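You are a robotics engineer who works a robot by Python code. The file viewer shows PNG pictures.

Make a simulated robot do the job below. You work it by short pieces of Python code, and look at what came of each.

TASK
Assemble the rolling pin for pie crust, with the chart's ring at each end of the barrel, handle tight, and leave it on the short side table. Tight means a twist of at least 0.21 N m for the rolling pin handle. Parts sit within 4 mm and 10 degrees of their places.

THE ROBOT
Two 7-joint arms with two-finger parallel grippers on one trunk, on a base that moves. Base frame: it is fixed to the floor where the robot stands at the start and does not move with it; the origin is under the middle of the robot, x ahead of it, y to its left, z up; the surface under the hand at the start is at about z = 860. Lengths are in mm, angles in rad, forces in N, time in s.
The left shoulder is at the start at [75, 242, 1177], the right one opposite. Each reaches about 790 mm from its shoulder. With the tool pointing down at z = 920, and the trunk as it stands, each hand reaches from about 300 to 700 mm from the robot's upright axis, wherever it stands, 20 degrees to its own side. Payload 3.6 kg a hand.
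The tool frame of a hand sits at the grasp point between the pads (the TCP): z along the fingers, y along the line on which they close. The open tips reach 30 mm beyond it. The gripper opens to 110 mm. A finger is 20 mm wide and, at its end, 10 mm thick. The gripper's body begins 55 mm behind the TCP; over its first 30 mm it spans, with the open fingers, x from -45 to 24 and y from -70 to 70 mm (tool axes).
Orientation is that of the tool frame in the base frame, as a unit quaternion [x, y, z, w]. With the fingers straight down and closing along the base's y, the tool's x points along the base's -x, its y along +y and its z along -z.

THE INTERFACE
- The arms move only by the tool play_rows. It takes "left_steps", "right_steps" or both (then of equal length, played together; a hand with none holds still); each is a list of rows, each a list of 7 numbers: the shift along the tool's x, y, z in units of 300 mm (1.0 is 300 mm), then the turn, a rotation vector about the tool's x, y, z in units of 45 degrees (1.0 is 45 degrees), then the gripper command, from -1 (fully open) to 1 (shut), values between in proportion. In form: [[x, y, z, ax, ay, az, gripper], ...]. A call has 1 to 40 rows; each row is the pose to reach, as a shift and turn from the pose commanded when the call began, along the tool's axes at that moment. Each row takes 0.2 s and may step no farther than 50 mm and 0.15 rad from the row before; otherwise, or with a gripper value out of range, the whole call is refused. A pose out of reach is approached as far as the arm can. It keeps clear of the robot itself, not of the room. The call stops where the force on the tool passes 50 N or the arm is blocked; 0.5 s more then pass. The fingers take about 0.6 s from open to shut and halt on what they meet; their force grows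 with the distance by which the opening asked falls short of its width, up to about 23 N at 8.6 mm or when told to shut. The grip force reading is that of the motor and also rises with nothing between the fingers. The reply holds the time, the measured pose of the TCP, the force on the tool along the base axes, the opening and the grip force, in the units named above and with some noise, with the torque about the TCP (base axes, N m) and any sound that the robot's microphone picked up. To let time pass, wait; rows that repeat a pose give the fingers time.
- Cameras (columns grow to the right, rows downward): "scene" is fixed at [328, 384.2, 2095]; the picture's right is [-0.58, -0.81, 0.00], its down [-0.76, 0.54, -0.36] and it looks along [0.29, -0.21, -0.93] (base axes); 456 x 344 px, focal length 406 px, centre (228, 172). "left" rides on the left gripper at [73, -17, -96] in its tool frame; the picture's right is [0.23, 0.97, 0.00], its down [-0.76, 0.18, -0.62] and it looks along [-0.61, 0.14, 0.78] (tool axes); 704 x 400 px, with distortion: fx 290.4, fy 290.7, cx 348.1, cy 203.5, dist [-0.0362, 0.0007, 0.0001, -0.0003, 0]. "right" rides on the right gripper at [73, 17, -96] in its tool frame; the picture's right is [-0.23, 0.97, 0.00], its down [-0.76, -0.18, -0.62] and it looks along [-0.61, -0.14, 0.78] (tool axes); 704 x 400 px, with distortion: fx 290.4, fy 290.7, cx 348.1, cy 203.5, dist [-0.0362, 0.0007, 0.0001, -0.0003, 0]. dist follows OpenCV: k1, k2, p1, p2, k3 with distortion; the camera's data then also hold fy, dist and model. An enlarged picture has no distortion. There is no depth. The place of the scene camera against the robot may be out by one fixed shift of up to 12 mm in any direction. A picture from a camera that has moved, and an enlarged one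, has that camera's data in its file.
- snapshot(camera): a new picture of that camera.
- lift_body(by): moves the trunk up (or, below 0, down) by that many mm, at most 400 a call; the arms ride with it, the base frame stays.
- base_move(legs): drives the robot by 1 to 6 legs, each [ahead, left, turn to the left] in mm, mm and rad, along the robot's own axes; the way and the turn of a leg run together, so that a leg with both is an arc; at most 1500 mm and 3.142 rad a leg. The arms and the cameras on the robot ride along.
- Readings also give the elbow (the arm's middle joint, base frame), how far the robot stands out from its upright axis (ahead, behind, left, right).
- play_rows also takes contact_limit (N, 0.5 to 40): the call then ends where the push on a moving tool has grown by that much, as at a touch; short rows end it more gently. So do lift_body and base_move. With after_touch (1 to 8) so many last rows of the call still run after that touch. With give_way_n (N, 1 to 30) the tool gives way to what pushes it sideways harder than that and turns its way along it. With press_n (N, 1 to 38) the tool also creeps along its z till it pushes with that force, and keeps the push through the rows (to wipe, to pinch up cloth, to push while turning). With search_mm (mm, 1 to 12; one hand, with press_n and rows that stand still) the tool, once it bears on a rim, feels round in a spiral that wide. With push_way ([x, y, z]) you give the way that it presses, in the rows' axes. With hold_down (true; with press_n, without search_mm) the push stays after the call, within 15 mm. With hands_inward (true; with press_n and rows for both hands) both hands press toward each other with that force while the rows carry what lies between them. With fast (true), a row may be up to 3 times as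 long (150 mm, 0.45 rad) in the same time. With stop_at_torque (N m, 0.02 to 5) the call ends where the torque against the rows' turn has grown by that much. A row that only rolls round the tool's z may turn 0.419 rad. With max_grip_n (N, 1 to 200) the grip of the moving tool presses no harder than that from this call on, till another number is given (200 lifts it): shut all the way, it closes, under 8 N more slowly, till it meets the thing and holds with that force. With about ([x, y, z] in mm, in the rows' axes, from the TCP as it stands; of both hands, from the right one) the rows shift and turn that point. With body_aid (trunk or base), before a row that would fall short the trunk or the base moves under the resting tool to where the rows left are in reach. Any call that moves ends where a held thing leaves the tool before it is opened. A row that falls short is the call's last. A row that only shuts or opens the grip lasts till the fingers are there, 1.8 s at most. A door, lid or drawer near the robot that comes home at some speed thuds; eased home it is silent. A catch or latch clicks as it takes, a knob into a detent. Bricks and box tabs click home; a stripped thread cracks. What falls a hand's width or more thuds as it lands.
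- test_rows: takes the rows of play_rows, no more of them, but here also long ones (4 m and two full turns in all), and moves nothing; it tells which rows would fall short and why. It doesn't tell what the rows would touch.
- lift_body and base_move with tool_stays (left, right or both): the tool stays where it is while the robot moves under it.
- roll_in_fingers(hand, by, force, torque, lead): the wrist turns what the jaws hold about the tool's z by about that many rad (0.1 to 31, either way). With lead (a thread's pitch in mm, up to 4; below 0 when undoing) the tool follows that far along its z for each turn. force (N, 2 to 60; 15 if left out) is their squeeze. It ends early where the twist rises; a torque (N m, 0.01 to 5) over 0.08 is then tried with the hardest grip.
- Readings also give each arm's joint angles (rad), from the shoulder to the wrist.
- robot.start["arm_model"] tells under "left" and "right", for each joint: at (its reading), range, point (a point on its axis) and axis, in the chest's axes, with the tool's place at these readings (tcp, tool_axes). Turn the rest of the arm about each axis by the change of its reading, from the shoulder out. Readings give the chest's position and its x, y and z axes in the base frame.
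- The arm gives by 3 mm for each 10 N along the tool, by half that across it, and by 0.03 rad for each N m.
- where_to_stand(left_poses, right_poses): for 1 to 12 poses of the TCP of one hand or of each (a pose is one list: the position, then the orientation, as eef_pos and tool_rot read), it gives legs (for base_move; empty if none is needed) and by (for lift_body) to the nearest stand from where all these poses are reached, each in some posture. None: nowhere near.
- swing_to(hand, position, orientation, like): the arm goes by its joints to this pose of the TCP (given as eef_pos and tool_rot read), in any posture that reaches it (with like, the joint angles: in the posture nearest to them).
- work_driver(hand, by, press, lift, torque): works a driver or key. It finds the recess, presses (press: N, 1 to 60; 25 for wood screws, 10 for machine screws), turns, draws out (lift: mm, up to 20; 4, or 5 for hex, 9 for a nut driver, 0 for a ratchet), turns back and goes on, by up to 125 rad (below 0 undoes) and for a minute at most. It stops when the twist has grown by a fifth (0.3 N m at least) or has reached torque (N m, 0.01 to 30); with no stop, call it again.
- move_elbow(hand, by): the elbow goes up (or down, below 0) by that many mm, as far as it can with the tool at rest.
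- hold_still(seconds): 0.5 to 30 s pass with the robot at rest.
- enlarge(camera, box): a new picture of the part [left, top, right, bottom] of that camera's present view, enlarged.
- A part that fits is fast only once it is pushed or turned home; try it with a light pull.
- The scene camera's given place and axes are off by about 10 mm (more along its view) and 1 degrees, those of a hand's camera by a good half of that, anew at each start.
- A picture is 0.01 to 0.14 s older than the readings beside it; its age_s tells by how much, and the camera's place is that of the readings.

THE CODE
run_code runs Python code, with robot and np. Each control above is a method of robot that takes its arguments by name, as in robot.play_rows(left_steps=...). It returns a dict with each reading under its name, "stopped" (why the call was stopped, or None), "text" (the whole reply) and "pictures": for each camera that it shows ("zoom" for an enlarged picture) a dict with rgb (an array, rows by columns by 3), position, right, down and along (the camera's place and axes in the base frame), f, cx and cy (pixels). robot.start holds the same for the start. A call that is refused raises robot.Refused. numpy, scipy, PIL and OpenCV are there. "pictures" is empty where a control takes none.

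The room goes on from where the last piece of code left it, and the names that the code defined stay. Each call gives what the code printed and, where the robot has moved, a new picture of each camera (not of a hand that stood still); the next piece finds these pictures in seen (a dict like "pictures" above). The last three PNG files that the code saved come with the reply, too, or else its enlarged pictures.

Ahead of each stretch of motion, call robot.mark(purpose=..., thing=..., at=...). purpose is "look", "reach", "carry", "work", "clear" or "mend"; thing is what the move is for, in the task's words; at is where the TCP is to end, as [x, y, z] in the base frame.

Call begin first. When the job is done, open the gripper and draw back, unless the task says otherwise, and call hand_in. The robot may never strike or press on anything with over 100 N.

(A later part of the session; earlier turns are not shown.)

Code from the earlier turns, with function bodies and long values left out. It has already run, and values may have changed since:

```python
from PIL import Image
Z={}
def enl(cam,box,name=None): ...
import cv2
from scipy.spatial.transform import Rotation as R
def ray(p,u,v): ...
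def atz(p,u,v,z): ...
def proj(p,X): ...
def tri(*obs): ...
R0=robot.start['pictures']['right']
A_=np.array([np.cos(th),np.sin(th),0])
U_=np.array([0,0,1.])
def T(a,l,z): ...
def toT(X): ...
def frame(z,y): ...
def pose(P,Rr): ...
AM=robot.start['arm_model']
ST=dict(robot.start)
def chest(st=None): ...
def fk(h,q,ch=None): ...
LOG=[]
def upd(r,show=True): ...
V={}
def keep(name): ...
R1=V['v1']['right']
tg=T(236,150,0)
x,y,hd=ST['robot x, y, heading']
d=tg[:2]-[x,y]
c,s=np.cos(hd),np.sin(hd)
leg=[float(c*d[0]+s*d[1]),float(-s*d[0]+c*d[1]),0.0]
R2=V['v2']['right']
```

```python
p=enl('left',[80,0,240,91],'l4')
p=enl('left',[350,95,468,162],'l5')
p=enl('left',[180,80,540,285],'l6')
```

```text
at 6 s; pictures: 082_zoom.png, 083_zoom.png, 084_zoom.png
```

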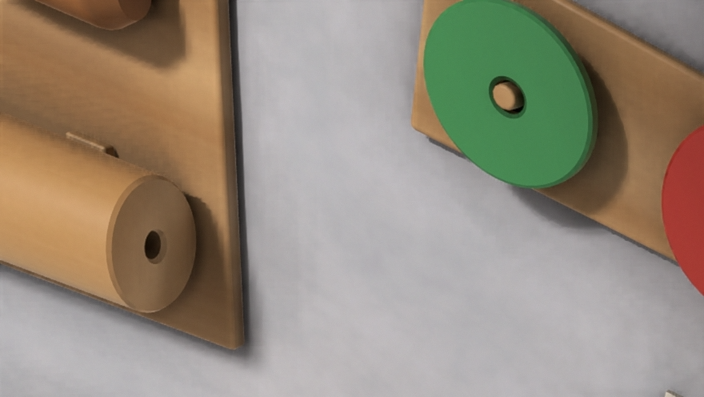

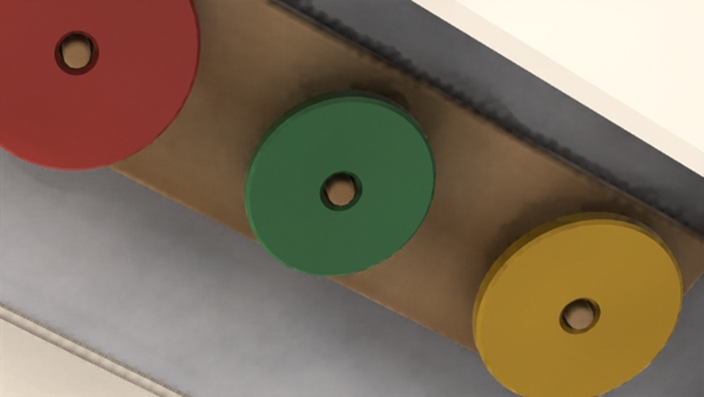

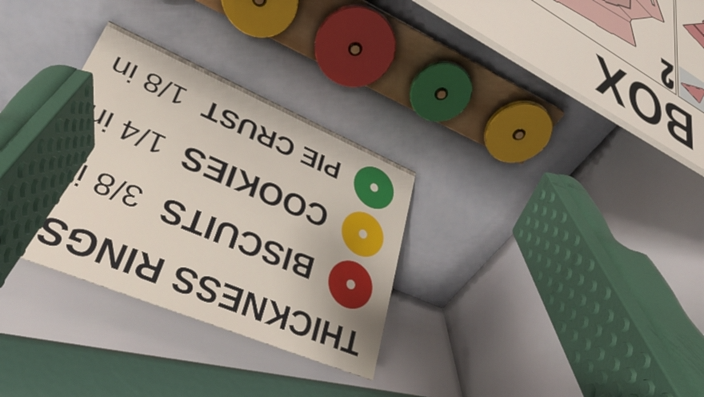

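```python
from scipy.optimize import least_squares
def camof(k): return {'r':'right','l':'left'}.get(k[0],'scene')
OBS={
'trayNL':[('r1',679,116),('r5',660,75),('r7',598,62),('a',155,305)],
'trayNR':[('r1',40,142),('r5',30,102),('r8',40,102),('b',389,243)],
'trayFR':[('r5',69,275),('r8',124,318),('b',255,42)],
'trayFL':[('l4',239,349),('l3',14,373),('a',36,88)],
'tip':[('r1',101,198),('r5',88,161),('r8',103,164),('b',312,205)],
'thr':[('r1',121,197),('r5',109,160),('r8',122,163),('b',291,213)],
'hface':[('r1',517,185),('r5',503,146),('r7',238,240)],
'peg1':[('l1',311,258),('l3',343,219),('l4',504,96),('r9',103,158),('c',252,157)],
'peg4':[('r4',550,174),('r6',443,229),('r9',479,168),('l5',76,52)],
'peg3':[('r4',403,172),('r6',331,227),('r9',354,165)],
'peg5':[('r9',603,171),('l5',341,190)],
'rackFR':[('l1',204,232),('l3',232,206),('l4',412,126),('r9',29,199),('c',294,101)],
'rackNR':[('l1',243,108),('l3',280,68),('r9',51,99),('c',334,195)],
'gdot':[('r4',551,303),('r9',494,326),('l6',374,187),('s5',214,25),('r6',460,342)],
'cardTR':[('r6',506,347),('c',242,163)],
'chock':[('r1',602,152),('r5',586,113),('r7',433,158),('a',211,238)],
}
CAL={c:np.zeros(6) for c in('left','right','scene')}
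def corr(p,c,cal=None):
    x=(cal or CAL)[c];M=np.c_[p['right'],p['down'],p['along']]
    q=dict(p);q['position']=np.array(p['position'])+M@x[:3]
    M2=M@cv2.Rodrigues(np.array(x[3:],float))[0]
    q['right'],q['down'],q['along']=M2.T;return q
def ZC(k): return corr(Z[k],camof(k))
def ba(extra=None):
    names=list(OBS);X0=[tri(*[(ZC(k),u,v) for k,u,v in OBS[n]])[0] for n in names]
    cams=['left','right','scene']
    def f(x):
        cal={c:x[6*i:6*i+6] for i,c in enumerate(cams)};r=[]
        cache={}
        for i,n in enumerate(names):
            X=x[18+3*i:21+3*i]
            for k,u,v in OBS[n]:
                if k not in cache: cache[k]=corr(Z[k],camof(k),cal)
                p=cache[k];sig=np.hypot(1.0,p['f']*0.001)
                r+=list((proj(p,X)-[u,v])/sig)
        for c in cams:
            s=(8,0.014) if c=='scene' else (4,0.008)
            r+=list(cal[c][:3]/s[0])+list(cal[c][3:]/s[1])
        if extra: r+=list(extra(cal))
        return np.array(r)
    sol=least_squares(f,np.r_[np.concatenate([CAL[c] for c in cams]),np.ravel(X0)],loss='soft_l1',x_scale='jac')
    for i,c in enumerate(cams): CAL[c]=sol.x[6*i:6*i+6].copy()
    cov=np.linalg.inv(sol.jac.T@sol.jac);sd=np.sqrt(np.diag(cov))
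    for i,c in enumerate(cams): print(c,CAL[c][:3],np.degrees(CAL[c][3:]),'+-',sd[6*i:6*i+3],np.degrees(sd[6*i+3:6*i+6]))
    PT={}
    for i,n in enumerate(names):
        X=sol.x[18+3*i:21+3*i];PT[n]=X
        print(n,X.round(1),sd[18+3*i:21+3*i].round(1),[round(float(np.linalg.norm(proj(ZC(k),X)-[u,v])),1) for k,u,v in OBS[n]])
    return PT
PT=ba()
```

```text
left [ 1.939 -2.777  1.491] [ 0.081  0.253 -0.184] +- [3.327 3.753 3.222] [0.205 0.189 0.137]
right [ 0.587  2.209 -1.273] [-0.143  0.266 -0.623] +- [3.198 3.665 3.105] [0.137 0.155 0.087]
scene [  6.126 -10.745   0.951] [-0.164 -0.016  0.973] +- [8.252 6.953 4.531] [0.287 0.351 0.145]
trayNL [741.7  71.3 863.6] [3.6 3.3 3.6] [1.0, 0.6, 0.3, 4.0]
trayNR [ 674.6 -321.3  866.1] [3.6 3.4 3.8] [0.6, 1.7, 0.8, 0.8]
trayFR [ 821.1 -345.9  868.4] [3.9 3.8 4.4] [0.1, 0.2, 1.1]
trayFL [888.9  45.6 864.8] [3.7 3.6 4.2] [0.9, 1.7, 1.0]
tip [ 714.8 -292.8  883.2] [3.6 3.4 3.8] [1.2, 1.1, 0.5, 1.5]
thr [ 716.9 -279.8  883.5] [3.7 3.4 4. ] [1.6, 1.4, 1.0, 0.8]
hface [760.2 -32.4 883.3] [3.6 3.3 3.8] [1.4, 2.5, 2.0]
peg1 [775.5 161.6 887.1] [3.5 3.3 3.5] [0.8, 0.2, 1.2, 0.7, 1.3]
peg4 [834.9 401.  885.9] [3.5 3.3 3.7] [1.1, 2.8, 1.2, 1.5]
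peg3 [814.3 319.6 888.2] [3.7 3.6 3.8] [0.9, 1.9, 0.6]
peg5 [854.6 482.  884.3] [3.7 3.5 4.2] [0.8, 0.8]
rackFR [796.4 120.9 864.9] [3.5 3.3 3.6] [0.9, 0.4, 0.9, 0.9, 1.2]
rackNR [739.  135.4 864.6] [3.6 3.3 3.5] [0.3, 0.4, 0.3, 1.4]
gdot [953.7 451.3 889.7] [3.9 3.5 4. ] [0.2, 1.3, 1.1, 1.6, 3.0]
cardTR [ 689.8  208.2 1124. ] [3.7 3.4 3.5] [0.3, 1.6]
chock [754.   23.7 871.5] [3.6 3.3 3.6] [0.9, 1.7, 0.8, 1.0]
at 6 s; pictures: none, as the robot has not moved
```

```python
p=enl('right',[170,145,288,212],'rfa0')
p=enl('right',[430,100,548,167],'rfb0')
p=enl('left',[150,105,268,172],'lfa0')
p=enl('left',[420,160,538,227],'lfb0')
im=np.vstack([np.hstack([Z['rfa0']['rgb'],Z['rfb0']['rgb']]),np.hstack([Z['lfa0']['rgb'],Z['lfb0']['rgb']])])
Image.fromarray(im).save('f.png')
def tool(h,st=None):
    st=st or ST
    return np.array(st[h+'_eef_pos']),R.from_quat(st[h+'_tool_rot'])
for h,ks in (('right',('rfa0','rfb0')),('left',('lfa0','lfb0'))):
    P,Ro=tool(h)
    for k,s in zip(ks,(-1,1)):
        print(k,[proj(ZC(k),P+Ro.apply([x,s*55,30])).round() for x in(-10,10)])
```

```text
rfa0 [array([514., 280.]), array([420., 101.])]
rfb0 [array([171., 326.]), array([176., 110.])]
lfa0 [array([472., 341.]), array([467., 119.])]
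lfb0 [array([116., 258.]), array([215.,  79.])]
at 6 s; pictures: f.png
```

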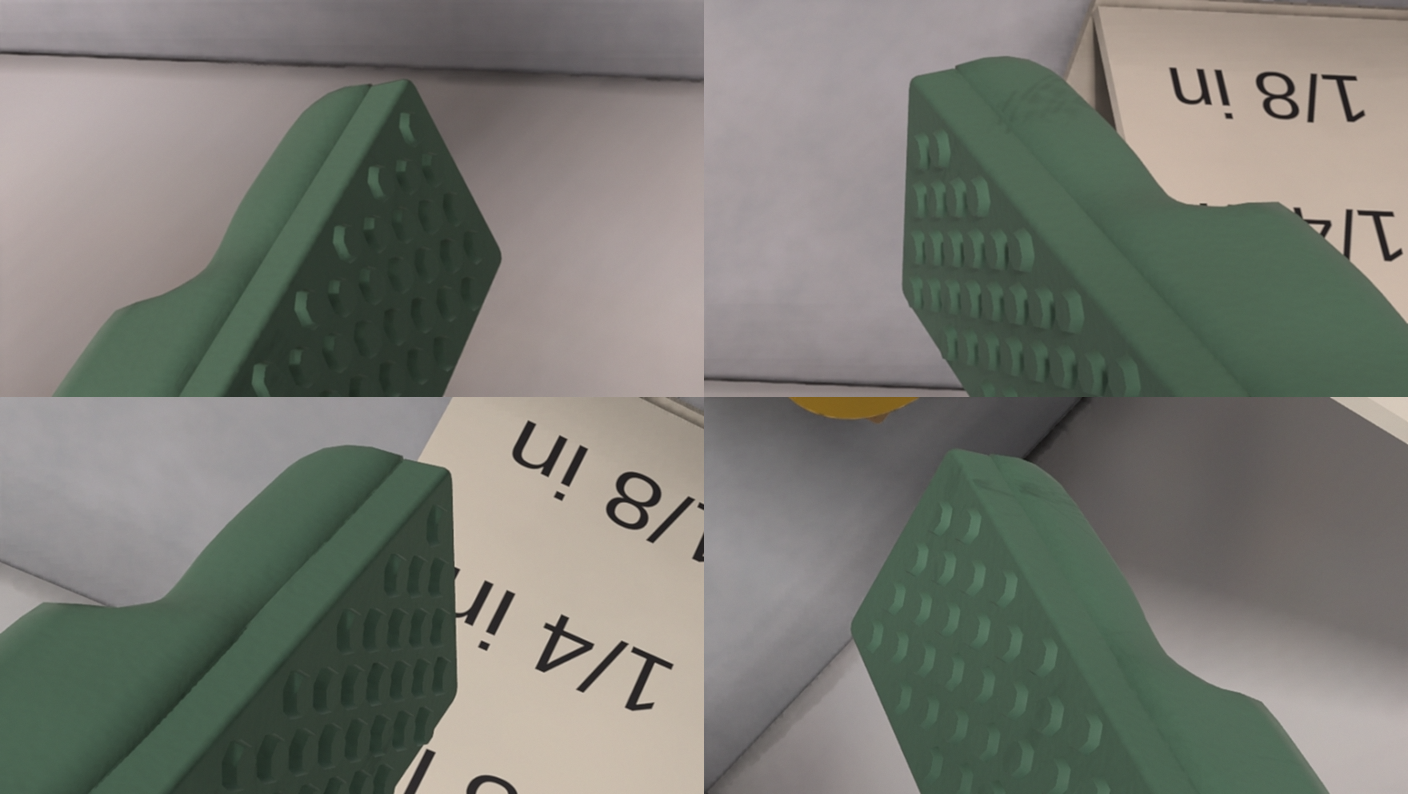

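```python
for k in('r7','r8','r9','rfa0','rfb0'): print(k,Z[k]['position'],list(Z[k]['right']),list(Z[k]['along']))
print(R2['position'],list(R2['along']))
for i in range(3):
    s=robot.snapshot(camera='right');p=s['pictures']['right'];print(p['position'],list(p['along']),{k:v for k,v in s.items() if k not in('pictures',)})
for v in('v0','v1','v2'):
  for h in('left','right'):
    P,Ro=tool(h,V[v]['st']);p=V[v][h];M=np.c_[p['right'],p['down'],p['along']]
    Pf,Rf,_,_=fk(h,V[v]['st'][h+'_joint angles'],chest(V[v]['st']))
    print(v,h,Ro.inv().apply(p['position']-P),(Ro.inv().as_matrix()@M).T.ravel(),Pf-P)
```

```text
r7 [ 642.4  -17.  1379. ] [np.float64(0.227), np.float64(0.9739), np.float64(-0.0024)] [np.float64(0.603), np.float64(-0.1425), np.float64(-0.7849)]
r8 [ 642.4  -17.  1379. ] [np.float64(0.227), np.float64(0.9739), np.float64(-0.0024)] [np.float64(0.603), np.float64(-0.1425), np.float64(-0.7849)]
r9 [ 642.4  -17.  1379. ] [np.float64(0.227), np.float64(0.9739), np.float64(-0.0024)] [np.float64(0.603), np.float64(-0.1425), np.float64(-0.7849)]
rfa0 [ 642.4  -17.  1379. ] [np.float64(0.227), np.float64(0.9739), np.float64(-0.0024)] [np.float64(0.603), np.float64(-0.1425), np.float64(-0.7849)]
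rfb0 [ 642.4  -17.  1379. ] [np.float64(0.227), np.float64(0.9739), np.float64(-0.0024)] [np.float64(0.603), np.float64(-0.1425), np.float64(-0.7849)]
[ 642.4  -17.  1379. ] [np.float64(0.603), np.float64(-0.1425), np.float64(-0.7849)]
[ 642.4  -17.  1379. ] [np.float64(0.603), np.float64(-0.1425), np.float64(-0.7849)] {'stopped': None, 'text': 'taken', 'taken': ''}
[ 642.4  -17.  1379. ] [np.float64(0.603), np.float64(-0.1425), np.float64(-0.7849)] {'stopped': None, 'text': 'taken', 'taken': ''}
[ 642.4  -17.  1379. ] [np.float64(0.603), np.float64(-0.1425), np.float64(-0.7849)] {'stopped': None, 'text': 'taken', 'taken': ''}
v0 left [ 73.032 -15.854 -95.7  ] [ 0.225  0.974 -0.    -0.763  0.176 -0.622 -0.606  0.14   0.783] [-0.641 -0.673  1.679]
v0 right [ 71.561  16.643 -96.857] [-0.23   0.973 -0.001 -0.761 -0.18  -0.623 -0.606 -0.143  0.782] [ 0.257 -0.098  0.948]
v1 left [ 71.122 -15.658 -95.258] [ 0.226  0.974  0.001 -0.762  0.177 -0.622 -0.606  0.14   0.783] [-0.203  0.47   0.373]
v1 right [ 72.481  15.3   -96.667] [-0.229  0.974 -0.001 -0.76  -0.179 -0.625 -0.608 -0.142  0.781] [-0.849 -1.306 -0.029]
v2 left [ 71.123 -16.758 -94.358] [ 0.226  0.974  0.002 -0.761  0.177 -0.624 -0.608  0.139  0.781] [-0.461 -1.09   0.055]
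v2 right [ 73.088  16.    -96.808] [-0.227  0.974  0.001 -0.762 -0.177 -0.623 -0.606 -0.143  0.782] [-1.094 -0.249  1.161]
at 6 s; pictures: none, as the robot has not moved
```

```python
from scipy.interpolate import CubicSpline,PchipInterpolator
from scipy.spatial.transform import RotationSpline,Slerp
def nom(h):
    s=1 if h=='left' else -1
    M=np.c_[[s*0.2275,0.9738,0],[-0.762,s*0.178,-0.6226],[-0.6063,s*0.1416,0.7825]]
    return np.array([72.6,-s*16.6,-95.9]),R.from_matrix(M).as_matrix()
def toolp(h,p):
    c,M=nom(h);Ro=R.from_matrix(np.c_[p['right'],p['down'],p['along']]@M.T)
    return np.array(p['position'])-Ro.apply(c),Ro
def now(h): return toolp(h,robot.snapshot(camera=h)['pictures'][h])
def intool(p,h,cal=None):
    c,M=nom(h);q=dict(p);q['position']=c;q['right'],q['down'],q['along']=M.T
    return corr(q,h,cal)
PADS=[('rfa0',-10,-55,503,259),('rfa0',10,-55,409,77),('rfb0',-10,55,198,292),('rfb0',10,55,206,76),
('lfa0',-10,-55,458,297),('lfa0',10,-55,451,71),('lfb0',-10,55,146,231),('lfb0',10,55,247,50)]
def padres(cal,sig=2.5):
    r=[]
    for k,x,y,u,v in PADS:
        r+=list((proj(intool(Z[k],camof(k),cal),[x*0.98,y+0.3*np.sign(y),29.8])-[u,v])/sig)
    return np.array(r)
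PT=ba(padres);print(padres(CAL,1).reshape(-1,2))
def gw(w): return float(np.clip(1-2*w/110,-1,1))
def mkpath(start,wps,g0,v=40,w=0.13,nmin=3,ease=True):
    # wps: list of (P,R,width); smooth path, returns list of (P,R,width)
    Ps=np.array([start[0]]+[np.array(x[0],float) for x in wps]);Rs=R.concatenate([start[1]]+[x[1] for x in wps]);Gs=np.array([g0]+[x[2] for x in wps],float)
    d=[max(np.linalg.norm(Ps[i+1]-Ps[i])/v,(Rs[i].inv()*Rs[i+1]).magnitude()/w,0.3) for i in range(len(wps))]
    t=np.r_[0,np.cumsum(d)];fp=PchipInterpolator(t,Ps);fr=Slerp(t,Rs)
    ts=np.linspace(0,t[-1],600);PP=fp(ts);RR=fr(ts)
    ds=np.maximum(np.linalg.norm(np.diff(PP,axis=0),axis=1)/v,(RR[:-1].inv()*RR[1:]).magnitude()/w)+1e-9
    s=np.r_[0,np.cumsum(ds)];n=nmin
    while True:
        wt=np.array([min(1,(i+0.8)/2.2,(n-i-0.4)/2.6) for i in range(n)]) if ease else np.ones(n)
        if wt.sum()>=s[-1]: break
        n+=1
    u=np.interp(np.cumsum(wt)/wt.sum()*s[-1],s,ts);u=np.clip(u,0,t[-1])
    return [(fp(x),fr(x),float(np.interp(x,t,Gs))) for x in u]
def torows(base,path):
    P0,R0_=base
    return [[float(x) for x in np.r_[R0_.inv().apply(P-P0)/300,(R0_.inv()*Q).as_rotvec()/(np.pi/4),gw(g)]] for P,Q,g in path]
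GW={'left':110.,'right':110.}
def test(h,wps,**k):
    b=now(h);pa=mkpath(b,wps,GW[h],**k);n=len(pa)
    if n>40: pa=[pa[int(i)] for i in np.linspace(0,n-1,40).round()]
    print(n,'rows:',robot.test_rows(**{h+'_steps':torows(b,pa)})['text'])
def brief(h):
    P,Ro=now(h)
    print('stopped:',ST['stopped'],'| t',ST['time_s'],'| P',P.round(1),'z',Ro.apply([0,0,1]),'x',Ro.apply([1,0,0]))
    print(' F',ST[h+'_force'],'T',ST[h+'_wrist_torque'],'w',ST[h+'_gripper_width'],'gf',ST[h+'_gripper_force'],'q',ST[h+'_joint angles'],'elb',ST[h+'_elbow'])
    ex={k:v for k,v in LOG[-1].items() if k not in robot.start}
    if ex: print(' extra',ex)
def go(h,wps,v=40,w=0.13,nmin=3,hold=0,ease=True,**kw):
    b=now(h);pa=mkpath(b,wps,GW[h],v,w,nmin,ease);pa+= [pa[-1]]*hold
    nch=int(np.ceil(len(pa)/40));m=int(np.ceil(len(pa)/nch))
    for i in range(0,len(pa),m):
        ch=pa[i:i+m]
        r=upd(robot.play_rows(**{h+'_steps':torows(b,ch)},**kw),False)
        GW[h]=ch[-1][2]
        if r['stopped']: break
        b=(ch[-1][0],ch[-1][1])
    brief(h);P,Ro=now(h);print(' err',(P-wps[-1][0]).round(1),np.degrees((Ro*wps[-1][1].inv()).as_rotvec()).round(2))
    return r
ax=PT['hface']-PT['tip'];ax[2]=0;ax/=np.linalg.norm(ax);print(ax)
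Rg=frame(-U_,np.cross(-U_,ax));print(Rg.as_matrix())
Pg=PT['hface']+ax*62+U_*22
test('right',[(Pg+U_*70,Rg,52)])
```

```text
left [0.654 0.67  7.727] [ 0.314  0.086 -0.163] +- [0.452 0.336 0.263] [0.122 0.151 0.096]
right [-0.887  4.252  1.304] [-0.237  0.279 -0.587] +- [0.358 0.317 0.286] [0.111 0.112 0.063]
scene [  3.071 -13.92    2.007] [-0.151  0.079  0.983] +- [6.786 6.727 3.496] [0.3   0.283 0.144]
trayNL [745.4  69.2 863.3] [0.9 0.9 1.7] [0.9, 0.9, 0.4, 3.4]
trayNR [ 678.2 -323.5  865.5] [1.1 1.3 1.7] [0.8, 1.7, 0.5, 0.6]
trayFR [ 824.6 -347.9  868.3] [1.7 1.9 2.9] [0.4, 0.4, 1.2]
trayFL [894.   43.2 860.7] [1.3 1.5 2.1] [0.7, 1.1, 0.9]
tip [ 718.4 -295.   882.7] [1.1 1.2 1.8] [1.0, 1.4, 0.2, 1.4]
thr [ 720.5 -282.   883. ] [1.1 1.2 2.1] [1.5, 1.5, 0.7, 0.5]
hface [763.7 -34.5 883.3] [1.  0.9 2. ] [1.4, 2.5, 1.8]
peg1 [780.1 160.2 884. ] [0.9 0.9 1.1] [0.8, 1.2, 1.9, 1.2, 0.2]
peg4 [839.2 399.3 885.5] [0.9 1.  1.8] [0.8, 2.8, 1.8, 1.3]
peg3 [817.8 317.3 888.4] [1.4 1.7 2. ] [0.8, 2.1, 0.4]
peg5 [858.5 479.3 884.7] [1.2 1.3 2.4] [1.3, 1.1]
rackFR [801.  119.3 861.8] [0.9 1.  1.2] [1.4, 1.2, 1.2, 1.0, 0.8]
rackNR [743.3 134.1 862. ] [1.  1.  1.3] [1.0, 0.6, 0.7, 1.5]
gdot [957.2 449.  889.8] [1.5 1.4 2. ] [0.3, 1.4, 0.6, 1.8, 3.4]
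cardTR [ 694.   206.9 1123.1] [1.6 1.6 1.5] [0.4, 1.9]
chock [757.7  21.6 871.2] [1.  0.9 1.6] [0.8, 2.1, 0.8, 1.7]
[[ 0.569 -0.068]
 [-0.648  0.104]
 [ 0.314  1.801]
 [-0.544 -2.283]
 [-0.111  3.884]
 [ 0.46   0.333]
 [-1.028 -0.049]
 [ 0.546 -3.036]]
[0.172 0.985 0.   ]
[[ 0.172  0.985  0.   ]
 [ 0.985 -0.172 -0.   ]
 [-0.     0.    -1.   ]]
16 rows: every row is in reach
at 6 s; pictures: scene
```

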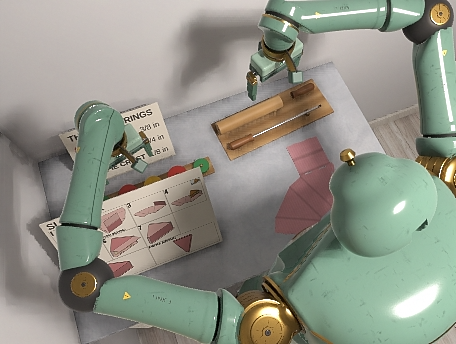

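```python
robot.mark(purpose='reach',thing='rolling pin rod with its fixed handle',at=[float(x) for x in Pg])
r=go('right',[(Pg+U_*60,Rg,50)])
p=enl('right',[240,40,480,176],'r10')
p=enl('right',[150,20,560,252],'r11')
print(proj(ZC('r10'),PT['hface']),proj(ZC('r10'),PT['chock']),proj(ZC('r10'),PT['hface']+ax*62))
print('pie',toT(atz(R0,235,60,900)),toT(atz(R0,235,80,870)))
```

```text
stopped: None | t 9.6 | P [774.4  24.8 964.8] z [-0.001  0.006 -1.   ] x [0.169 0.986 0.006]
 F [-0.1, -0.6, -0.2] T [-0.03, 0.02, 0.01] w 51.0 gf 0.0 q [1.452, 0.215, -1.808, 1.22, -2.072, 1.484, -0.796] elb [610.5, -193.7, 1248.0]
 extra {"right joints allow a turn about the tool's z of": [4.189, -2.269]}
 err [ 0.  -1.8 -0.5] [0.33 0.03 0.16]
[368.034 434.885] [262.334 237.429] [318.597 211.856]
pie [ 467.664 -133.68   900.   ] [ 497.566 -149.465  870.   ]
at 10 s; pictures: scene, right, 099_zoom.png, 100_zoom.png
```

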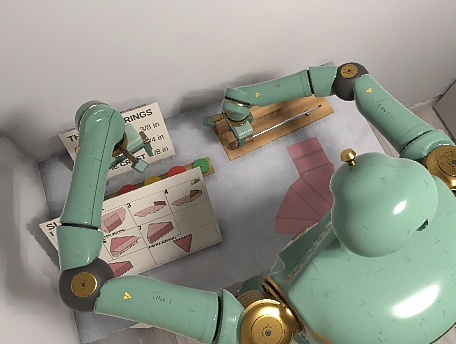

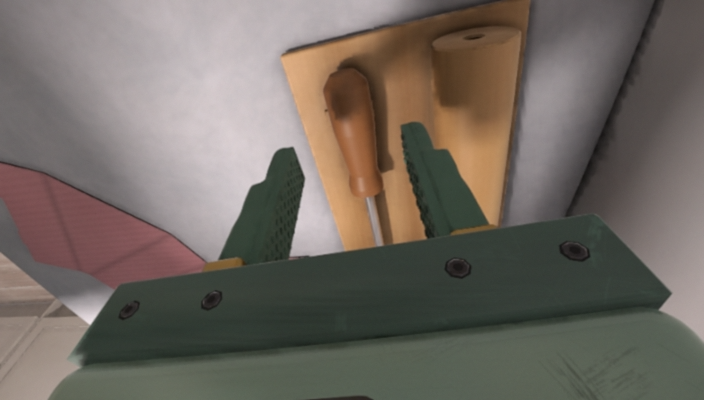

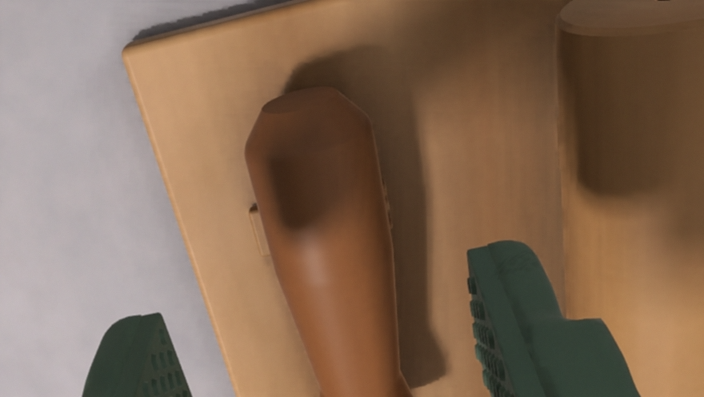

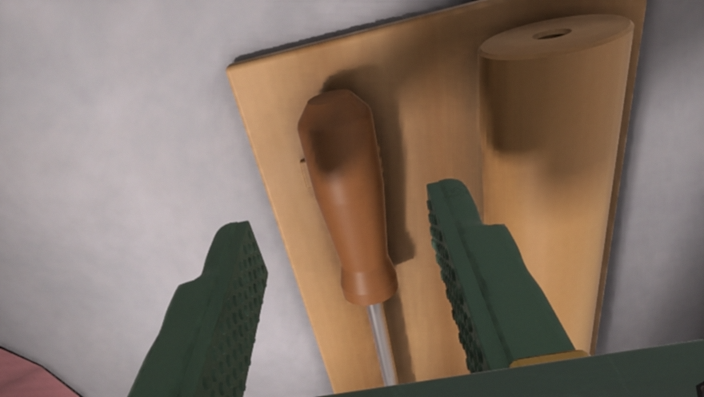

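```python
OBS['trayNL']+=[('r10',122,50)];OBS['chock']+=[('r10',262,233)]
OBS['bholeL']=[('l4',156,246),('r11',552,34),('a',80,116)]
PT=ba(padres)
def circ(C,n,r,N=60):
    n=np.array(n,float);n/=np.linalg.norm(n);a=np.cross(n,[0.3,0.5,0.81]);a/=np.linalg.norm(a);b=np.cross(n,a)
    return [np.array(C)+r*(np.cos(t)*a+np.sin(t)*b) for t in np.linspace(0,2*np.pi,N)]
def overlay(p,curves,fn,sc=2,cols=None):
    im=cv2.resize(np.ascontiguousarray(p['rgb']),None,fx=sc,fy=sc,interpolation=cv2.INTER_CUBIC)
    for i,c in enumerate(curves):
        pts=np.array([proj(p,X) for X in c])*sc
        cv2.polylines(im,[(pts*16).round().astype(np.int32)],False,(cols[i] if cols else (0,255,255)),1,cv2.LINE_AA,4)
    Image.fromarray(im).save(fn)
ax=PT['hface']-PT['tip'];print(np.linalg.norm(ax),ax);ax[2]=0;ax/=np.linalg.norm(ax)
H=PT['hface']
cs=[circ(H+ax*s,ax,r_) for s,r_ in((0,13),(6,13),(16,11),(52,14.5),(80,14),(88,9),(-20,3.5),(-60,3.5))]+[circ(PT['bholeL']-ax*s,ax,r_) for s,r_ in((0,5.5),(2,23),(60,23),(120,23))]
overlay(ZC('r11'),cs,'o.png')
```

```text
left [0.559 0.677 7.732] [ 0.318  0.12  -0.156] +- [0.32  0.251 0.262] [0.08  0.1   0.073]
right [-0.959  4.311  1.327] [-0.216  0.305 -0.579] +- [0.233 0.231 0.282] [0.069 0.059 0.052]
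scene [  2.724 -14.259   2.055] [-0.177  0.088  0.976] +- [6.618 6.799 3.465] [0.296 0.277 0.142]
trayNL [745.3  69.3 863.5] [0.4 0.3 1.1] [1.2, 0.6, 0.8, 3.0, 0.3]
trayNR [ 678.2 -323.3  865.4] [0.9 1.1 1.6] [0.8, 1.7, 0.5, 0.6]
trayFR [ 824.5 -347.7  868.1] [1.6 1.7 2.8] [0.4, 0.3, 1.2]
trayFL [894.   43.5 860.6] [1.1 1.2 1.8] [0.6, 1.0, 1.0]
tip [ 718.3 -294.8  882.5] [1.  1.  1.8] [0.9, 1.4, 0.3, 1.4]
thr [ 720.4 -281.8  882.9] [1.  1.  2.1] [1.5, 1.6, 0.8, 0.4]
hface [763.7 -34.3 883.2] [0.9 0.7 2. ] [1.4, 2.5, 1.8]
peg1 [780.1 160.4 884. ] [0.7 0.6 1. ] [0.8, 1.1, 2.1, 1.3, 0.3]
peg4 [839.  399.5 885.7] [0.7 0.8 1.4] [0.8, 2.7, 1.8, 1.3]
peg3 [817.7 317.5 888.5] [1.3 1.6 1.9] [0.8, 2.1, 0.4]
peg5 [858.3 479.4 885.1] [0.9 1.2 1.9] [1.3, 1.1]
rackFR [801.  119.5 861.7] [0.6 0.7 1.1] [1.3, 1.1, 1.4, 1.0, 0.6]
rackNR [743.2 134.3 862. ] [0.8 0.6 1.3] [1.0, 0.6, 0.7, 1.4]
gdot [957.  449.2 890. ] [1.3 1.3 1.7] [0.2, 1.4, 0.6, 2.0, 3.4]
cardTR [ 694.   207.1 1123.1] [1.5 1.5 1.5] [0.4, 2.1]
chock [757.9  22.1 870.2] [0.3 0.4 1. ] [1.0, 2.6, 1.3, 0.8, 0.6]
bholeL [853.1  40.8 886.5] [0.9 0.9 2.7] [0.1, 0.0, 0.8]
264.35047564242313 [ 45.345 260.431   0.668]
at 10 s; pictures: o.png
```

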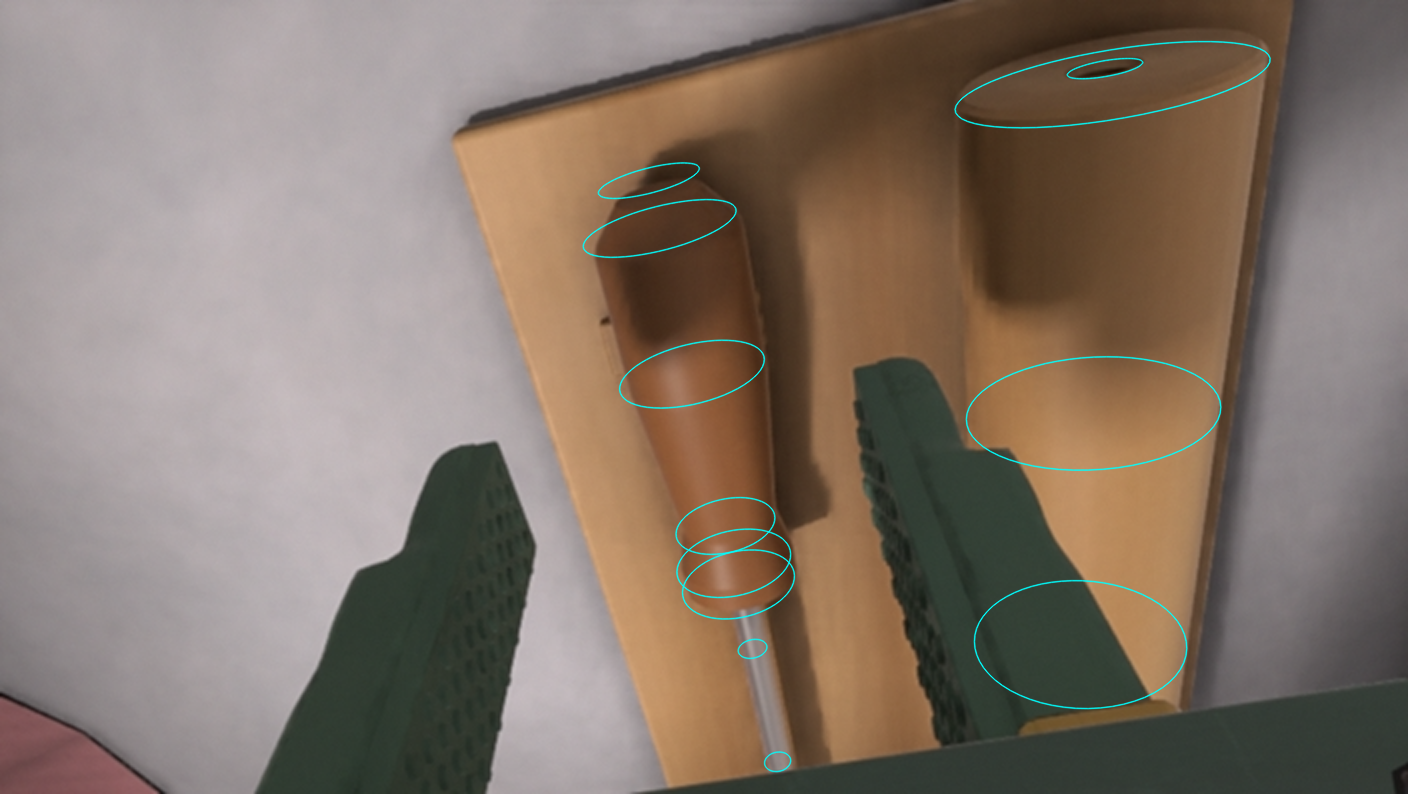

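```python
def linedist(p,u,v,P,d):
    o,e=ray(p,u,v);n=np.cross(d,e);n/=np.linalg.norm(n);return (P-o)@n
def along_of(p,u,v,P,d):
    o,e=ray(p,u,v);s=np.linalg.lstsq(np.c_[d,-e],o-P,rcond=None)[0];return s[0]
ay=np.cross(-U_,ax)
E=[('r7',425,175,0),('r7',425,284,0),('r7',515,171,1),('r7',515,280,1),('r10',246,152,1),('r10',371,123,1),('r10',270,255,0),('r10',390,232,0),('r5',585,122,0),('r5',585,165,0),
('r7',200,230,2),('r7',200,257,2),('r7',10,238,2),('r7',10,265,2),('r11',370,310,2),('r11',384,308,2),('r11',383,380,2),('r11',396,378,2),('r8',135,156,2),('r8',135,169,2),('r1',140,191,2),('r1',140,202,2),('r1',500,179.5,2),('r1',500,191.5,2)]
def f(x):
    P=H+ay*x[0]+U_*x[1];d=ax+ay*x[2]+U_*x[3];d/=np.linalg.norm(d)
    return [abs(linedist(ZC(k),u,v,P,d))-x[4+i] for k,u,v,i in E]
s=least_squares(f,[0,0,0,0,14,14,3.5]);print(s.x,s.fun)
H2=H+ay*s.x[0]+U_*s.x[1];d2=ax+ay*s.x[2]+U_*s.x[3];d2/=np.linalg.norm(d2);print(H2,d2,H2+d2*62)
print([round(along_of(ZC(k),u,v,H2,d2),1) for k,u,v in(('r7',238,240),('r7',298,238),('r7',422,230),('r7',522,226),('r7',549,222),('r10',246,152),('r10',300,100),('r11',345,297))])
```

```text
[ 0.888 -1.802  0.001  0.004 13.752 13.583  3.552] [ 0.72  -0.765  0.837 -0.591 -0.406  0.16   0.139  0.118 -1.091  0.878
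 -0.164 -0.094  0.021 -0.254 -1.195  0.797  0.277 -0.331  0.401  0.166
 -0.143  0.066  0.506 -0.052]
[764.541 -34.487 881.409] [0.172 0.985 0.004] [775.233  26.584 881.632]
[np.float64(-0.5), np.float64(16.3), np.float64(50.8), np.float64(78.5), np.float64(86.0), np.float64(77.8), np.float64(84.9), np.float64(-0.9)]
at 10 s; pictures: none, as the robot has not moved
```

```python
Pg=H2+d2*60;Pg[2]=903.5
r=go('right',[(Pg,Rg,50)],v=22)
def grip(h,w,n=3,**kw):
    r=upd(robot.play_rows(**{h+'_steps':[[0,0,0,0,0,0,gw(w)]]*n},**kw),False);GW[h]=w;brief(h);return r
r=grip('right',0,2)
p=enl('right',[240,100,480,236],'r12')
G0=now('right')
robot.mark(purpose='carry',thing='rolling pin rod with its fixed handle',at=[690,150,1050])
r=go('right',[(G0[0]+U_*30,G0[1],0)],v=12,hold=2)
p=enl('right',[240,100,480,236],'r13')
p=enl('scene',[270,72,345,128],'b2')
print(proj(ZC('b2'),PT['tip']),proj(ZC('b2'),PT['tip']+U_*30))
```

```text
stopped: None | t 11.0 | P [777.2  26.7 904.7] z [ 0.003 -0.001 -1.   ] x [ 0.174  0.985 -0.   ]
 F [0.1, -0.7, 0.8] T [0.02, -0.01, -0.03] w 51.0 gf 0.1 q [1.333, 0.15, -1.826, 1.058, -2.087, 1.382, -0.815] elb [602.2, -177.3, 1211.0]
 extra {"right joints allow a turn about the tool's z of": [4.014, -2.269]}
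 err [2.3 2.  1.2] [-0.03 -0.16 -0.16]
stopped: None | t 11.9 | P [775.6  25.4 904.2] z [ 0.     0.002 -1.   ] x [0.178 0.984 0.002]
 F [-1.9, -0.2, 0.0] T [0.02, 0.02, -0.01] w 26.6 gf 23.3 q [1.333, 0.15, -1.824, 1.056, -2.086, 1.382, -0.817] elb [602.2, -177.3, 1211.0]
 extra {'left_mean force': [0.27, -0.17, -0.15], 'right_mean force': [-0.99, 0.15, -0.05], "right joints allow a turn about the tool's z of": [4.014, -2.269]}
stopped: None | t 13.7 | P [775.2  26.6 934.8] z [-0.002 -0.002 -1.   ] x [ 0.175  0.985 -0.002]
 F [-0.3, -0.3, -1.0] T [0.08, -0.01, 0.01] w 26.6 gf 22.8 q [1.396, 0.175, -1.824, 1.133, -2.077, 1.436, -0.801] elb [607.1, -180.8, 1231.2]
 extra {'left_mean force': [0.23, -0.44, -0.04], 'right_mean force': [-0.28, 0.38, -1.13], "right joints allow a turn about the tool's z of": [4.014, -2.269]}
 err [-0.3  1.2  0.6] [-0.22  0.14  0.16]
[310.762 204.296] [322.219 176.569]
at 14 s; pictures: scene, right, 108_zoom.png, 114_zoom.png, 115_zoom.png
```

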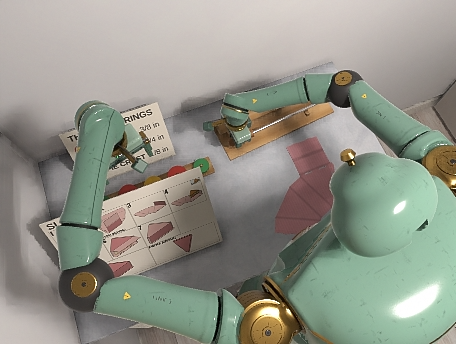

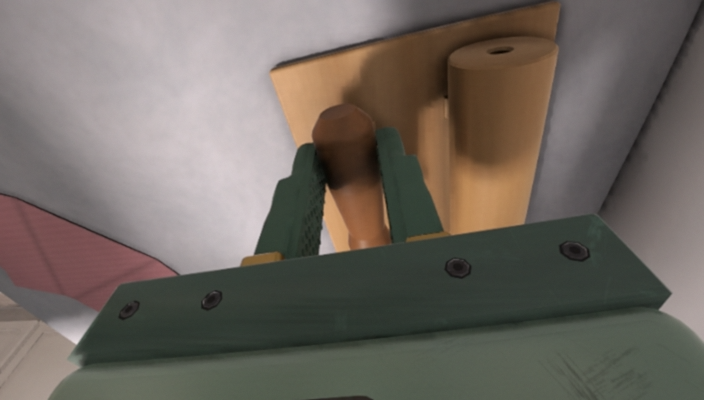

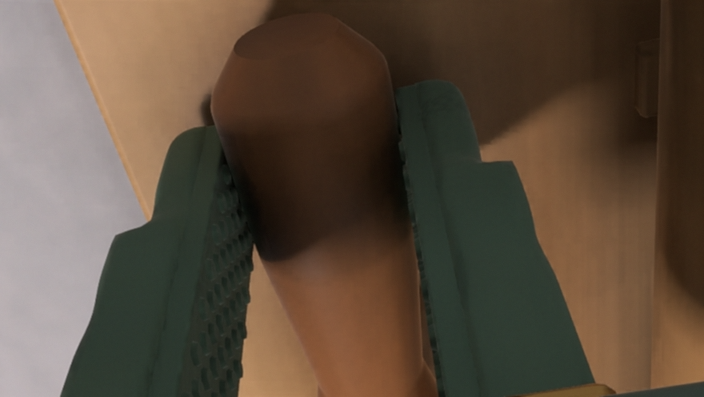

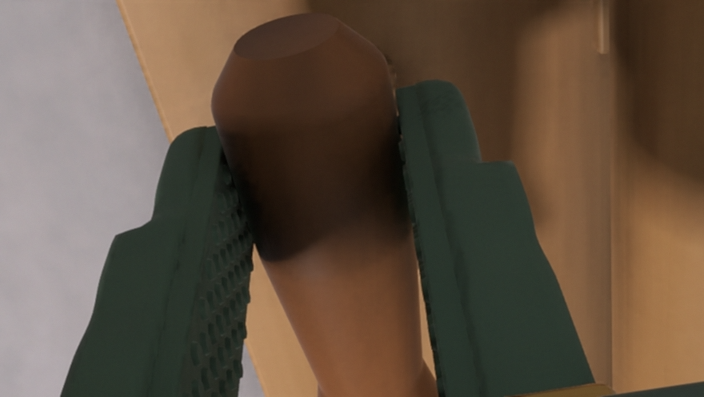

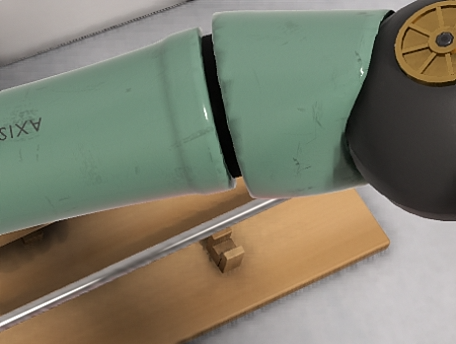

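```python
robot.mark(purpose='carry',thing='rolling pin rod with its fixed handle',at=[550,-258,1050])
r=upd(robot.base_move(legs=[[0,0,-1.15]]))
```

```text
time_s: 17.1
left_eef_pos: [712.4, -265.0, 1230.6]
left_tool_rot: [0.549, 0.836, 0.0, -0.001]
left_force: [0.0, 0.5, -0.7]
left_wrist_torque: [0.03, 0.03, -0.01]
left_gripper_width: 109.8
left_gripper_force: 0.1
left_joint angles: [1.981, 0.792, -1.733, 1.532, 2.503, -2.054, 1.424]
left_elbow: [776.7, 18.1, 1382.4]
right_eef_pos: [414.1, -406.2, 934.0]
right_tool_rot: [0.993, 0.115, -0.003, -0.001]
right_force: [-0.2, 0.6, -1.9]
right_wrist_torque: [0.03, -0.08, 0.03]
right_gripper_width: 26.6
right_gripper_force: 22.9
right_joint angles: [1.396, 0.173, -1.827, 1.134, -2.08, 1.438, -0.798]
right_elbow: [156.2, -336.0, 1228.2]
trunk travel left (down, up): [-423.0, 340.0]
robot x, y, heading: [258.9, 87.4, -1.161]
stands out: [571.0, 324.0, 515.0, 341.0]
chest position: [271.6, 65.1, 1309.1]
chest axes: [[0.397, -0.9158, -0.0605], [0.9175, 0.3977, -0.0003], [0.0243, -0.0554, 0.9982]]
at 17 s; pictures: scene, right, left
```

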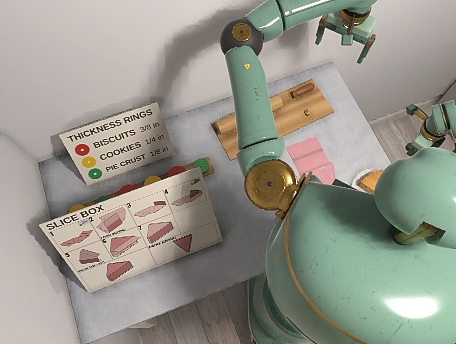

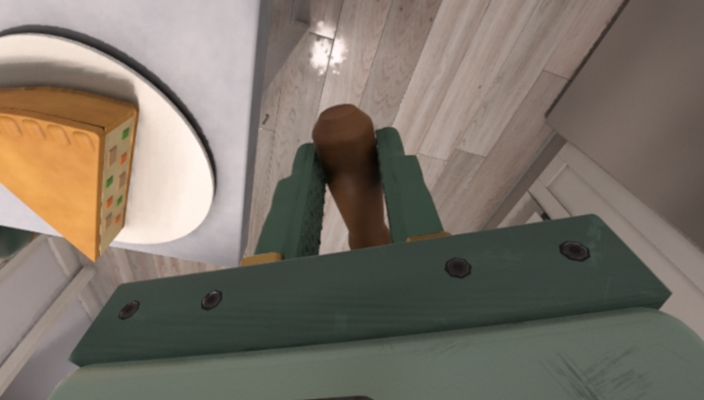

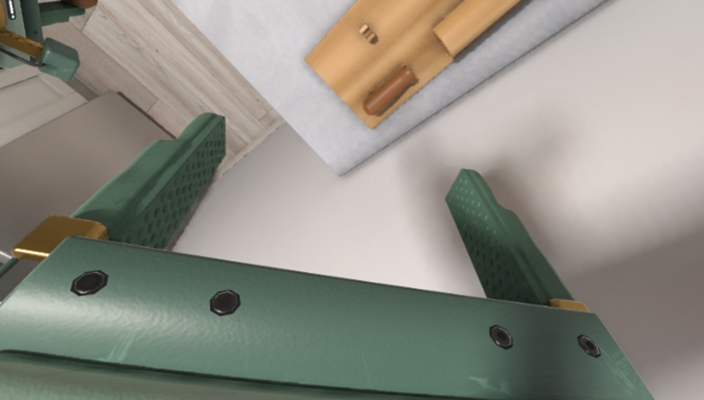

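```python
keep('v3');R3=V['v3']['right'];L3=V['v3']['left']
p=enl('left',[290,15,510,140],'l7')
p=enl('right',[0,210,220,335],'r14')
print('pie tip',tri((corr(R3,'right'),94,262),(corr(Z['s3'],'scene'),327,62)), 'crust',tri((corr(R3,'right'),104,128),(ZC('r3'),584,131)))
HD=np.arctan2(chest()[1][1,0],chest()[1][0,0]);print(np.degrees(HD))
B0=np.array([262.5,86,0])
def dirR(az): a=HD+np.radians(az);return np.array([np.cos(a),np.sin(a),0])
def dirW(az): a=np.radians(az);return np.array([np.cos(a),np.sin(a),0])
def RB(x,y,z): return B0+dirR(0)*x+dirR(90)*y+U_*z
def ik(h,P,Ro,q0,wq=3.0,elbow=None,we=0.05,ch=None):
    rg=np.array(AM[h]['range']);Rt=Ro.as_matrix();q0=np.clip(q0,rg[:,0]+1e-3,rg[:,1]-1e-3)
    def f(q):
        Pq,Rq,pts,_=fk(h,q,ch)
        r=np.r_[Pq-P,200*R.from_matrix(Rq@Rt.T).as_rotvec(),wq*(q-q0)]
        if elbow is not None: r=np.r_[r,we*(pts[3]-elbow)]
        return r
    s=least_squares(f,q0,bounds=(rg[:,0],rg[:,1]));return s.x,np.linalg.norm(s.fun[:6])
def segd(a,b,c,d,n=15):
    A1=np.linspace(a,b,n);A2=np.linspace(c,d,n);return np.min(np.linalg.norm(A1[:,None]-A2[None],axis=2))
def erect(psi,phi):
    d=dirR(psi);ph=np.radians(phi);z=np.sin(ph)*d-np.cos(ph)*U_;x=-(np.cos(ph)*d+np.sin(ph)*U_)
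    return frame(z,np.cross(z,x))
Pr,Rr=now('right');W0=Pr-Rr.apply([0,0,190])
ROD=RB(450,110,1050);Rh=erect(30,90);Ph=ROD-Rh.apply([0,0,23]);W1=Ph-Rh.apply([0,0,190])
wr=[]
for t in np.linspace(0,1,9)[1:]:
    Q=erect(-100+130*min(1,t*1.0),90*t**1.3);W=W0+(W1-W0)*t**1.3+U_*70*np.sin(np.pi*t)
    wr.append((W+Q.apply([0,0,190]),Q,0))
q=np.array(ST['right_joint angles'])
for P,Q,g in wr:
    q,e=ik('right',P,Q,q);_,_,pts,_=fk('right',q);tip=P+Q.apply([-325,0,23])
    print(toT(P).round(),'cam',toT(P+Q.apply([90,17,-105])).round(),'tip',toT(tip).round(),q.round(2),round(e,1),'elb',toT(pts[3]).round(),round(segd(P,tip,pts[3],pts[5])),round(segd(P,tip,pts[1],pts[3])))
test('right',wr)
```

```text
pie tip (array([ 326.773, -231.262,  904.005]), [0.1, 0.1]) crust (array([ 421.272, -229.923,  847.977]), [22.8, 22.8])
-66.56323118132616
[ 481. -294.  957.] cam [ 566. -237. 1052.] tip [ 246. -519.  968.] [ 1.5   0.19 -1.91  1.26 -2.09  1.51 -1.01] 0.0 elb [ 229. -297. 1256.] 190 340
[ 461. -299.  978.] cam [ 533. -209. 1056.] tip [ 301. -576. 1039.] [ 1.61  0.19 -2.03  1.4  -2.15  1.55 -1.15] 0.0 elb [ 229. -301. 1288.] 190 347
[ 454. -309.  996.] cam [ 501. -190. 1053.] tip [ 382. -604. 1113.] [ 1.71  0.17 -2.15  1.54 -2.27  1.55 -1.24] 0.0 elb [ 235. -298. 1318.] 190 357
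[ 465. -314. 1011.] cam [ 476. -178. 1042.] tip [ 477. -588. 1187.] [ 1.79  0.11 -2.26  1.65 -2.46  1.52 -1.26] 0.0 elb [ 248. -288. 1340.] 190 367
[ 492. -304. 1024.] cam [ 464. -168. 1025.] tip [ 566. -523. 1253.] [ 1.84  0.02 -2.36  1.74 -2.72  1.51 -1.2 ] 0.0 elb [ 267. -271. 1352.] 190 367
[ 527. -272. 1033.] cam [ 463. -152. 1003.] tip [ 626. -414. 1309.] [ 1.95 -0.24 -2.57  1.78 -2.86  1.42 -0.94] 8.4 elb [ 316. -211. 1380.] 191 357
[ 558. -214. 1042.] cam [ 472. -123.  980.] tip [ 638. -279. 1351.] [ 2.04 -0.4  -2.56  1.78 -2.86  1.36 -0.91] 53.6 elb [ 339. -163. 1398.] 184 321
[ 574. -135. 1050.] cam [483. -79. 960.] tip [ 595. -143. 1375.] [ 2.11 -0.4  -2.38  1.84 -2.86  1.31 -1.05] 118.3 elb [ 335. -152. 1419.] 157 263
24 rows: right hand would fall short: row 17, 18, 19, 20, 21, 22, 23, 24 (row 17: joint 3, 5 at its end (1 is at the shoulder); short by 11.0 mm and 0.087 rad; another posture of the arm reaches the last pose; with body_aid the robot looks for a place from which the rows are in reach)
at 17 s; pictures: scene, 119_zoom.png, 120_zoom.png
```

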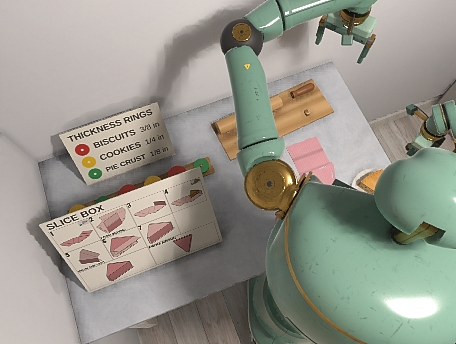

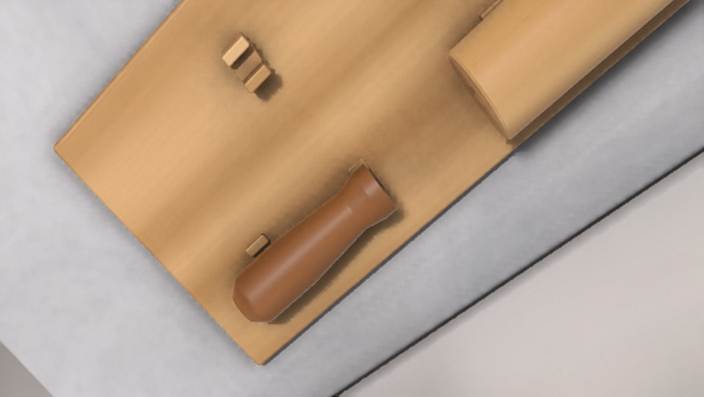

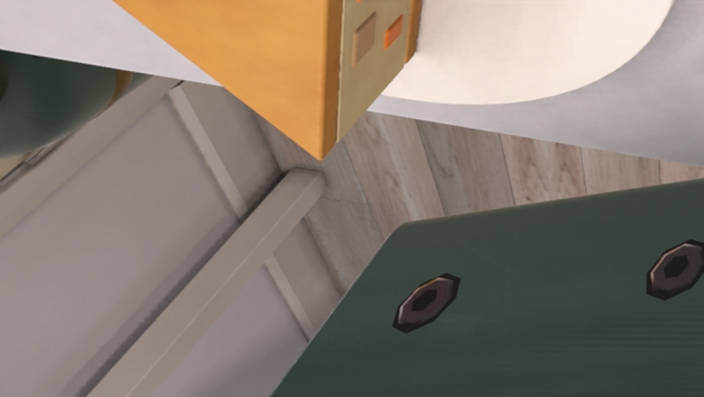

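```python
def erectpath(rod,az,pw=1.3,yw=1.0,bump=70,n=9):
    Rh=erect(az,90);Ph=rod-Rh.apply([0,0,23]);W1=Ph-Rh.apply([0,0,190]);wr=[]
    for t in np.linspace(0,1,n)[1:]:
        Q=erect(-100+(az+100)*(1-(1-t)**yw),90*t**pw);W=W0+(W1-W0)*t**1.3+U_*bump*np.sin(np.pi*t)
        wr.append((W+Q.apply([0,0,190]),Q,0))
    return wr
for (x,y),az in (((450,110),30),((450,110),45),((450,110),60),((450,110),75),((470,60),30),((470,60),45),((470,60),60)):
    for pw,yw in ((1.3,1.0),(2.0,1.6)):
        print(x,y,az,pw,yw,end=' ');test('right',erectpath(RB(x,y,1050),az,pw,yw))
```

```text
450 110 30 1.3 1.0 24 rows: right hand would fall short: row 17, 18, 19, 20, 21, 22, 23, 24 (row 17: joint 3, 5 at its end (1 is at the shoulder); short by 11.0 mm and 0.087 rad; another posture of the arm reaches the last pose; with body_aid the robot looks for a place from which the rows are in reach)
450 110 30 2.0 1.6 26 rows: right hand would fall short: row 19, 20, 21, 22, 23, 24, 25, 26 (row 19: joint 3, 5 at its end (1 is at the shoulder); short by 8.0 mm and 0.07 rad; another posture of the arm reaches the last pose; with body_aid the robot looks for a place from which the rows are in reach)
450 110 45 1.3 1.0 25 rows: right hand would fall short: row 17, 18, 19, 20, 21, 22, 23, 24, 25 (row 17: joint 3, 5 at its end (1 is at the shoulder); short by 17.0 mm and 0.14 rad; another posture of the arm reaches the last pose; with body_aid the robot looks for a place from which the rows are in reach)
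450 110 45 2.0 1.6 28 rows: right hand would fall short: row 20, 21, 22, 23, 24, 25, 26, 27, 28 (row 20: joint 5 at its end (1 is at the shoulder); short by 11.0 mm and 0.07 rad; another posture of the arm reaches the last pose; with body_aid the robot looks for a place from which the rows are in reach)
450 110 60 1.3 1.0 27 rows: right hand would fall short: row 18, 19, 20, 21, 22, 23, 24, 25, 26, 27 (row 18: joint 3, 5 at its end (1 is at the shoulder); short by 19.0 mm and 0.157 rad; another posture of the arm reaches the last pose; with body_aid the robot looks for a place from which the rows are in reach)
450 110 60 2.0 1.6 29 rows: right hand would fall short: row 22, 23, 24, 25, 26, 27, 28, 29 (row 22: joint 5 at its end (1 is at the shoulder); short by 19.0 mm and 0.14 rad; another posture of the arm reaches the last pose; with body_aid the robot looks for a place from which the rows are in reach)
450 110 75 1.3 1.0 29 rows: right hand would fall short: row 18, 19, 20, 21, 22, 23, 24, 25, 26, 27, 28, 29 (row 18: joint 5 at its end (1 is at the shoulder); short by 6.0 mm and 0.052 rad; another posture of the arm reaches the last pose; with body_aid the robot looks for a place from which the rows are in reach)
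450 110 75 2.0 1.6 31 rows: every row is in reach
470 60 30 1.3 1.0 24 rows: right hand would fall short: row 16, 17, 18, 19, 20, 21, 22, 23, 24 (row 16: joint 3, 5 at its end (1 is at the shoulder); short by 4.0 mm and 0.035 rad; another posture of the arm reaches the last pose; with body_aid the robot looks for a place from which the rows are in reach)
470 60 30 2.0 1.6 26 rows: right hand would fall short: row 19, 20, 21, 22, 23, 24, 25, 26 (row 19: joint 3, 5 at its end (1 is at the shoulder); short by 13.0 mm and 0.122 rad; another posture of the arm reaches the last pose; with body_aid the robot looks for a place from which the rows are in reach)
470 60 45 1.3 1.0 25 rows: right hand would fall short: row 16, 17, 18, 19, 20, 21, 22, 23, 24, 25 (row 16: joint 3, 5 at its end (1 is at the shoulder); short by 4.0 mm and 0.052 rad; another posture of the arm reaches the last pose; with body_aid the robot looks for a place from which the rows are in reach)
470 60 45 2.0 1.6 28 rows: right hand would fall short: row 20, 21, 22, 23, 24, 25, 26, 27, 28 (row 20: joint 5 at its end (1 is at the shoulder); short by 11.0 mm and 0.087 rad; another posture of the arm reaches the last pose; with body_aid the robot looks for a place from which the rows are in reach)
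470 60 60 1.3 1.0 27 rows: right hand would fall short: row 17, 18, 19, 20, 21, 22, 23, 24, 25, 26, 27 (row 17: joint 3, 5 at its end (1 is at the shoulder); short by 7.0 mm and 0.07 rad; another posture of the arm reaches the last pose; with body_aid the robot looks for a place from which the rows are in reach)
470 60 60 2.0 1.6 29 rows: right hand would fall short: row 22, 23, 24 (row 22: joint 5 at its end (1 is at the shoulder); short by 3.0 mm and 0.017 rad; another posture of the arm reaches the last pose; with body_aid the robot looks for a place from which the rows are in reach)
at 17 s; pictures: scene
```

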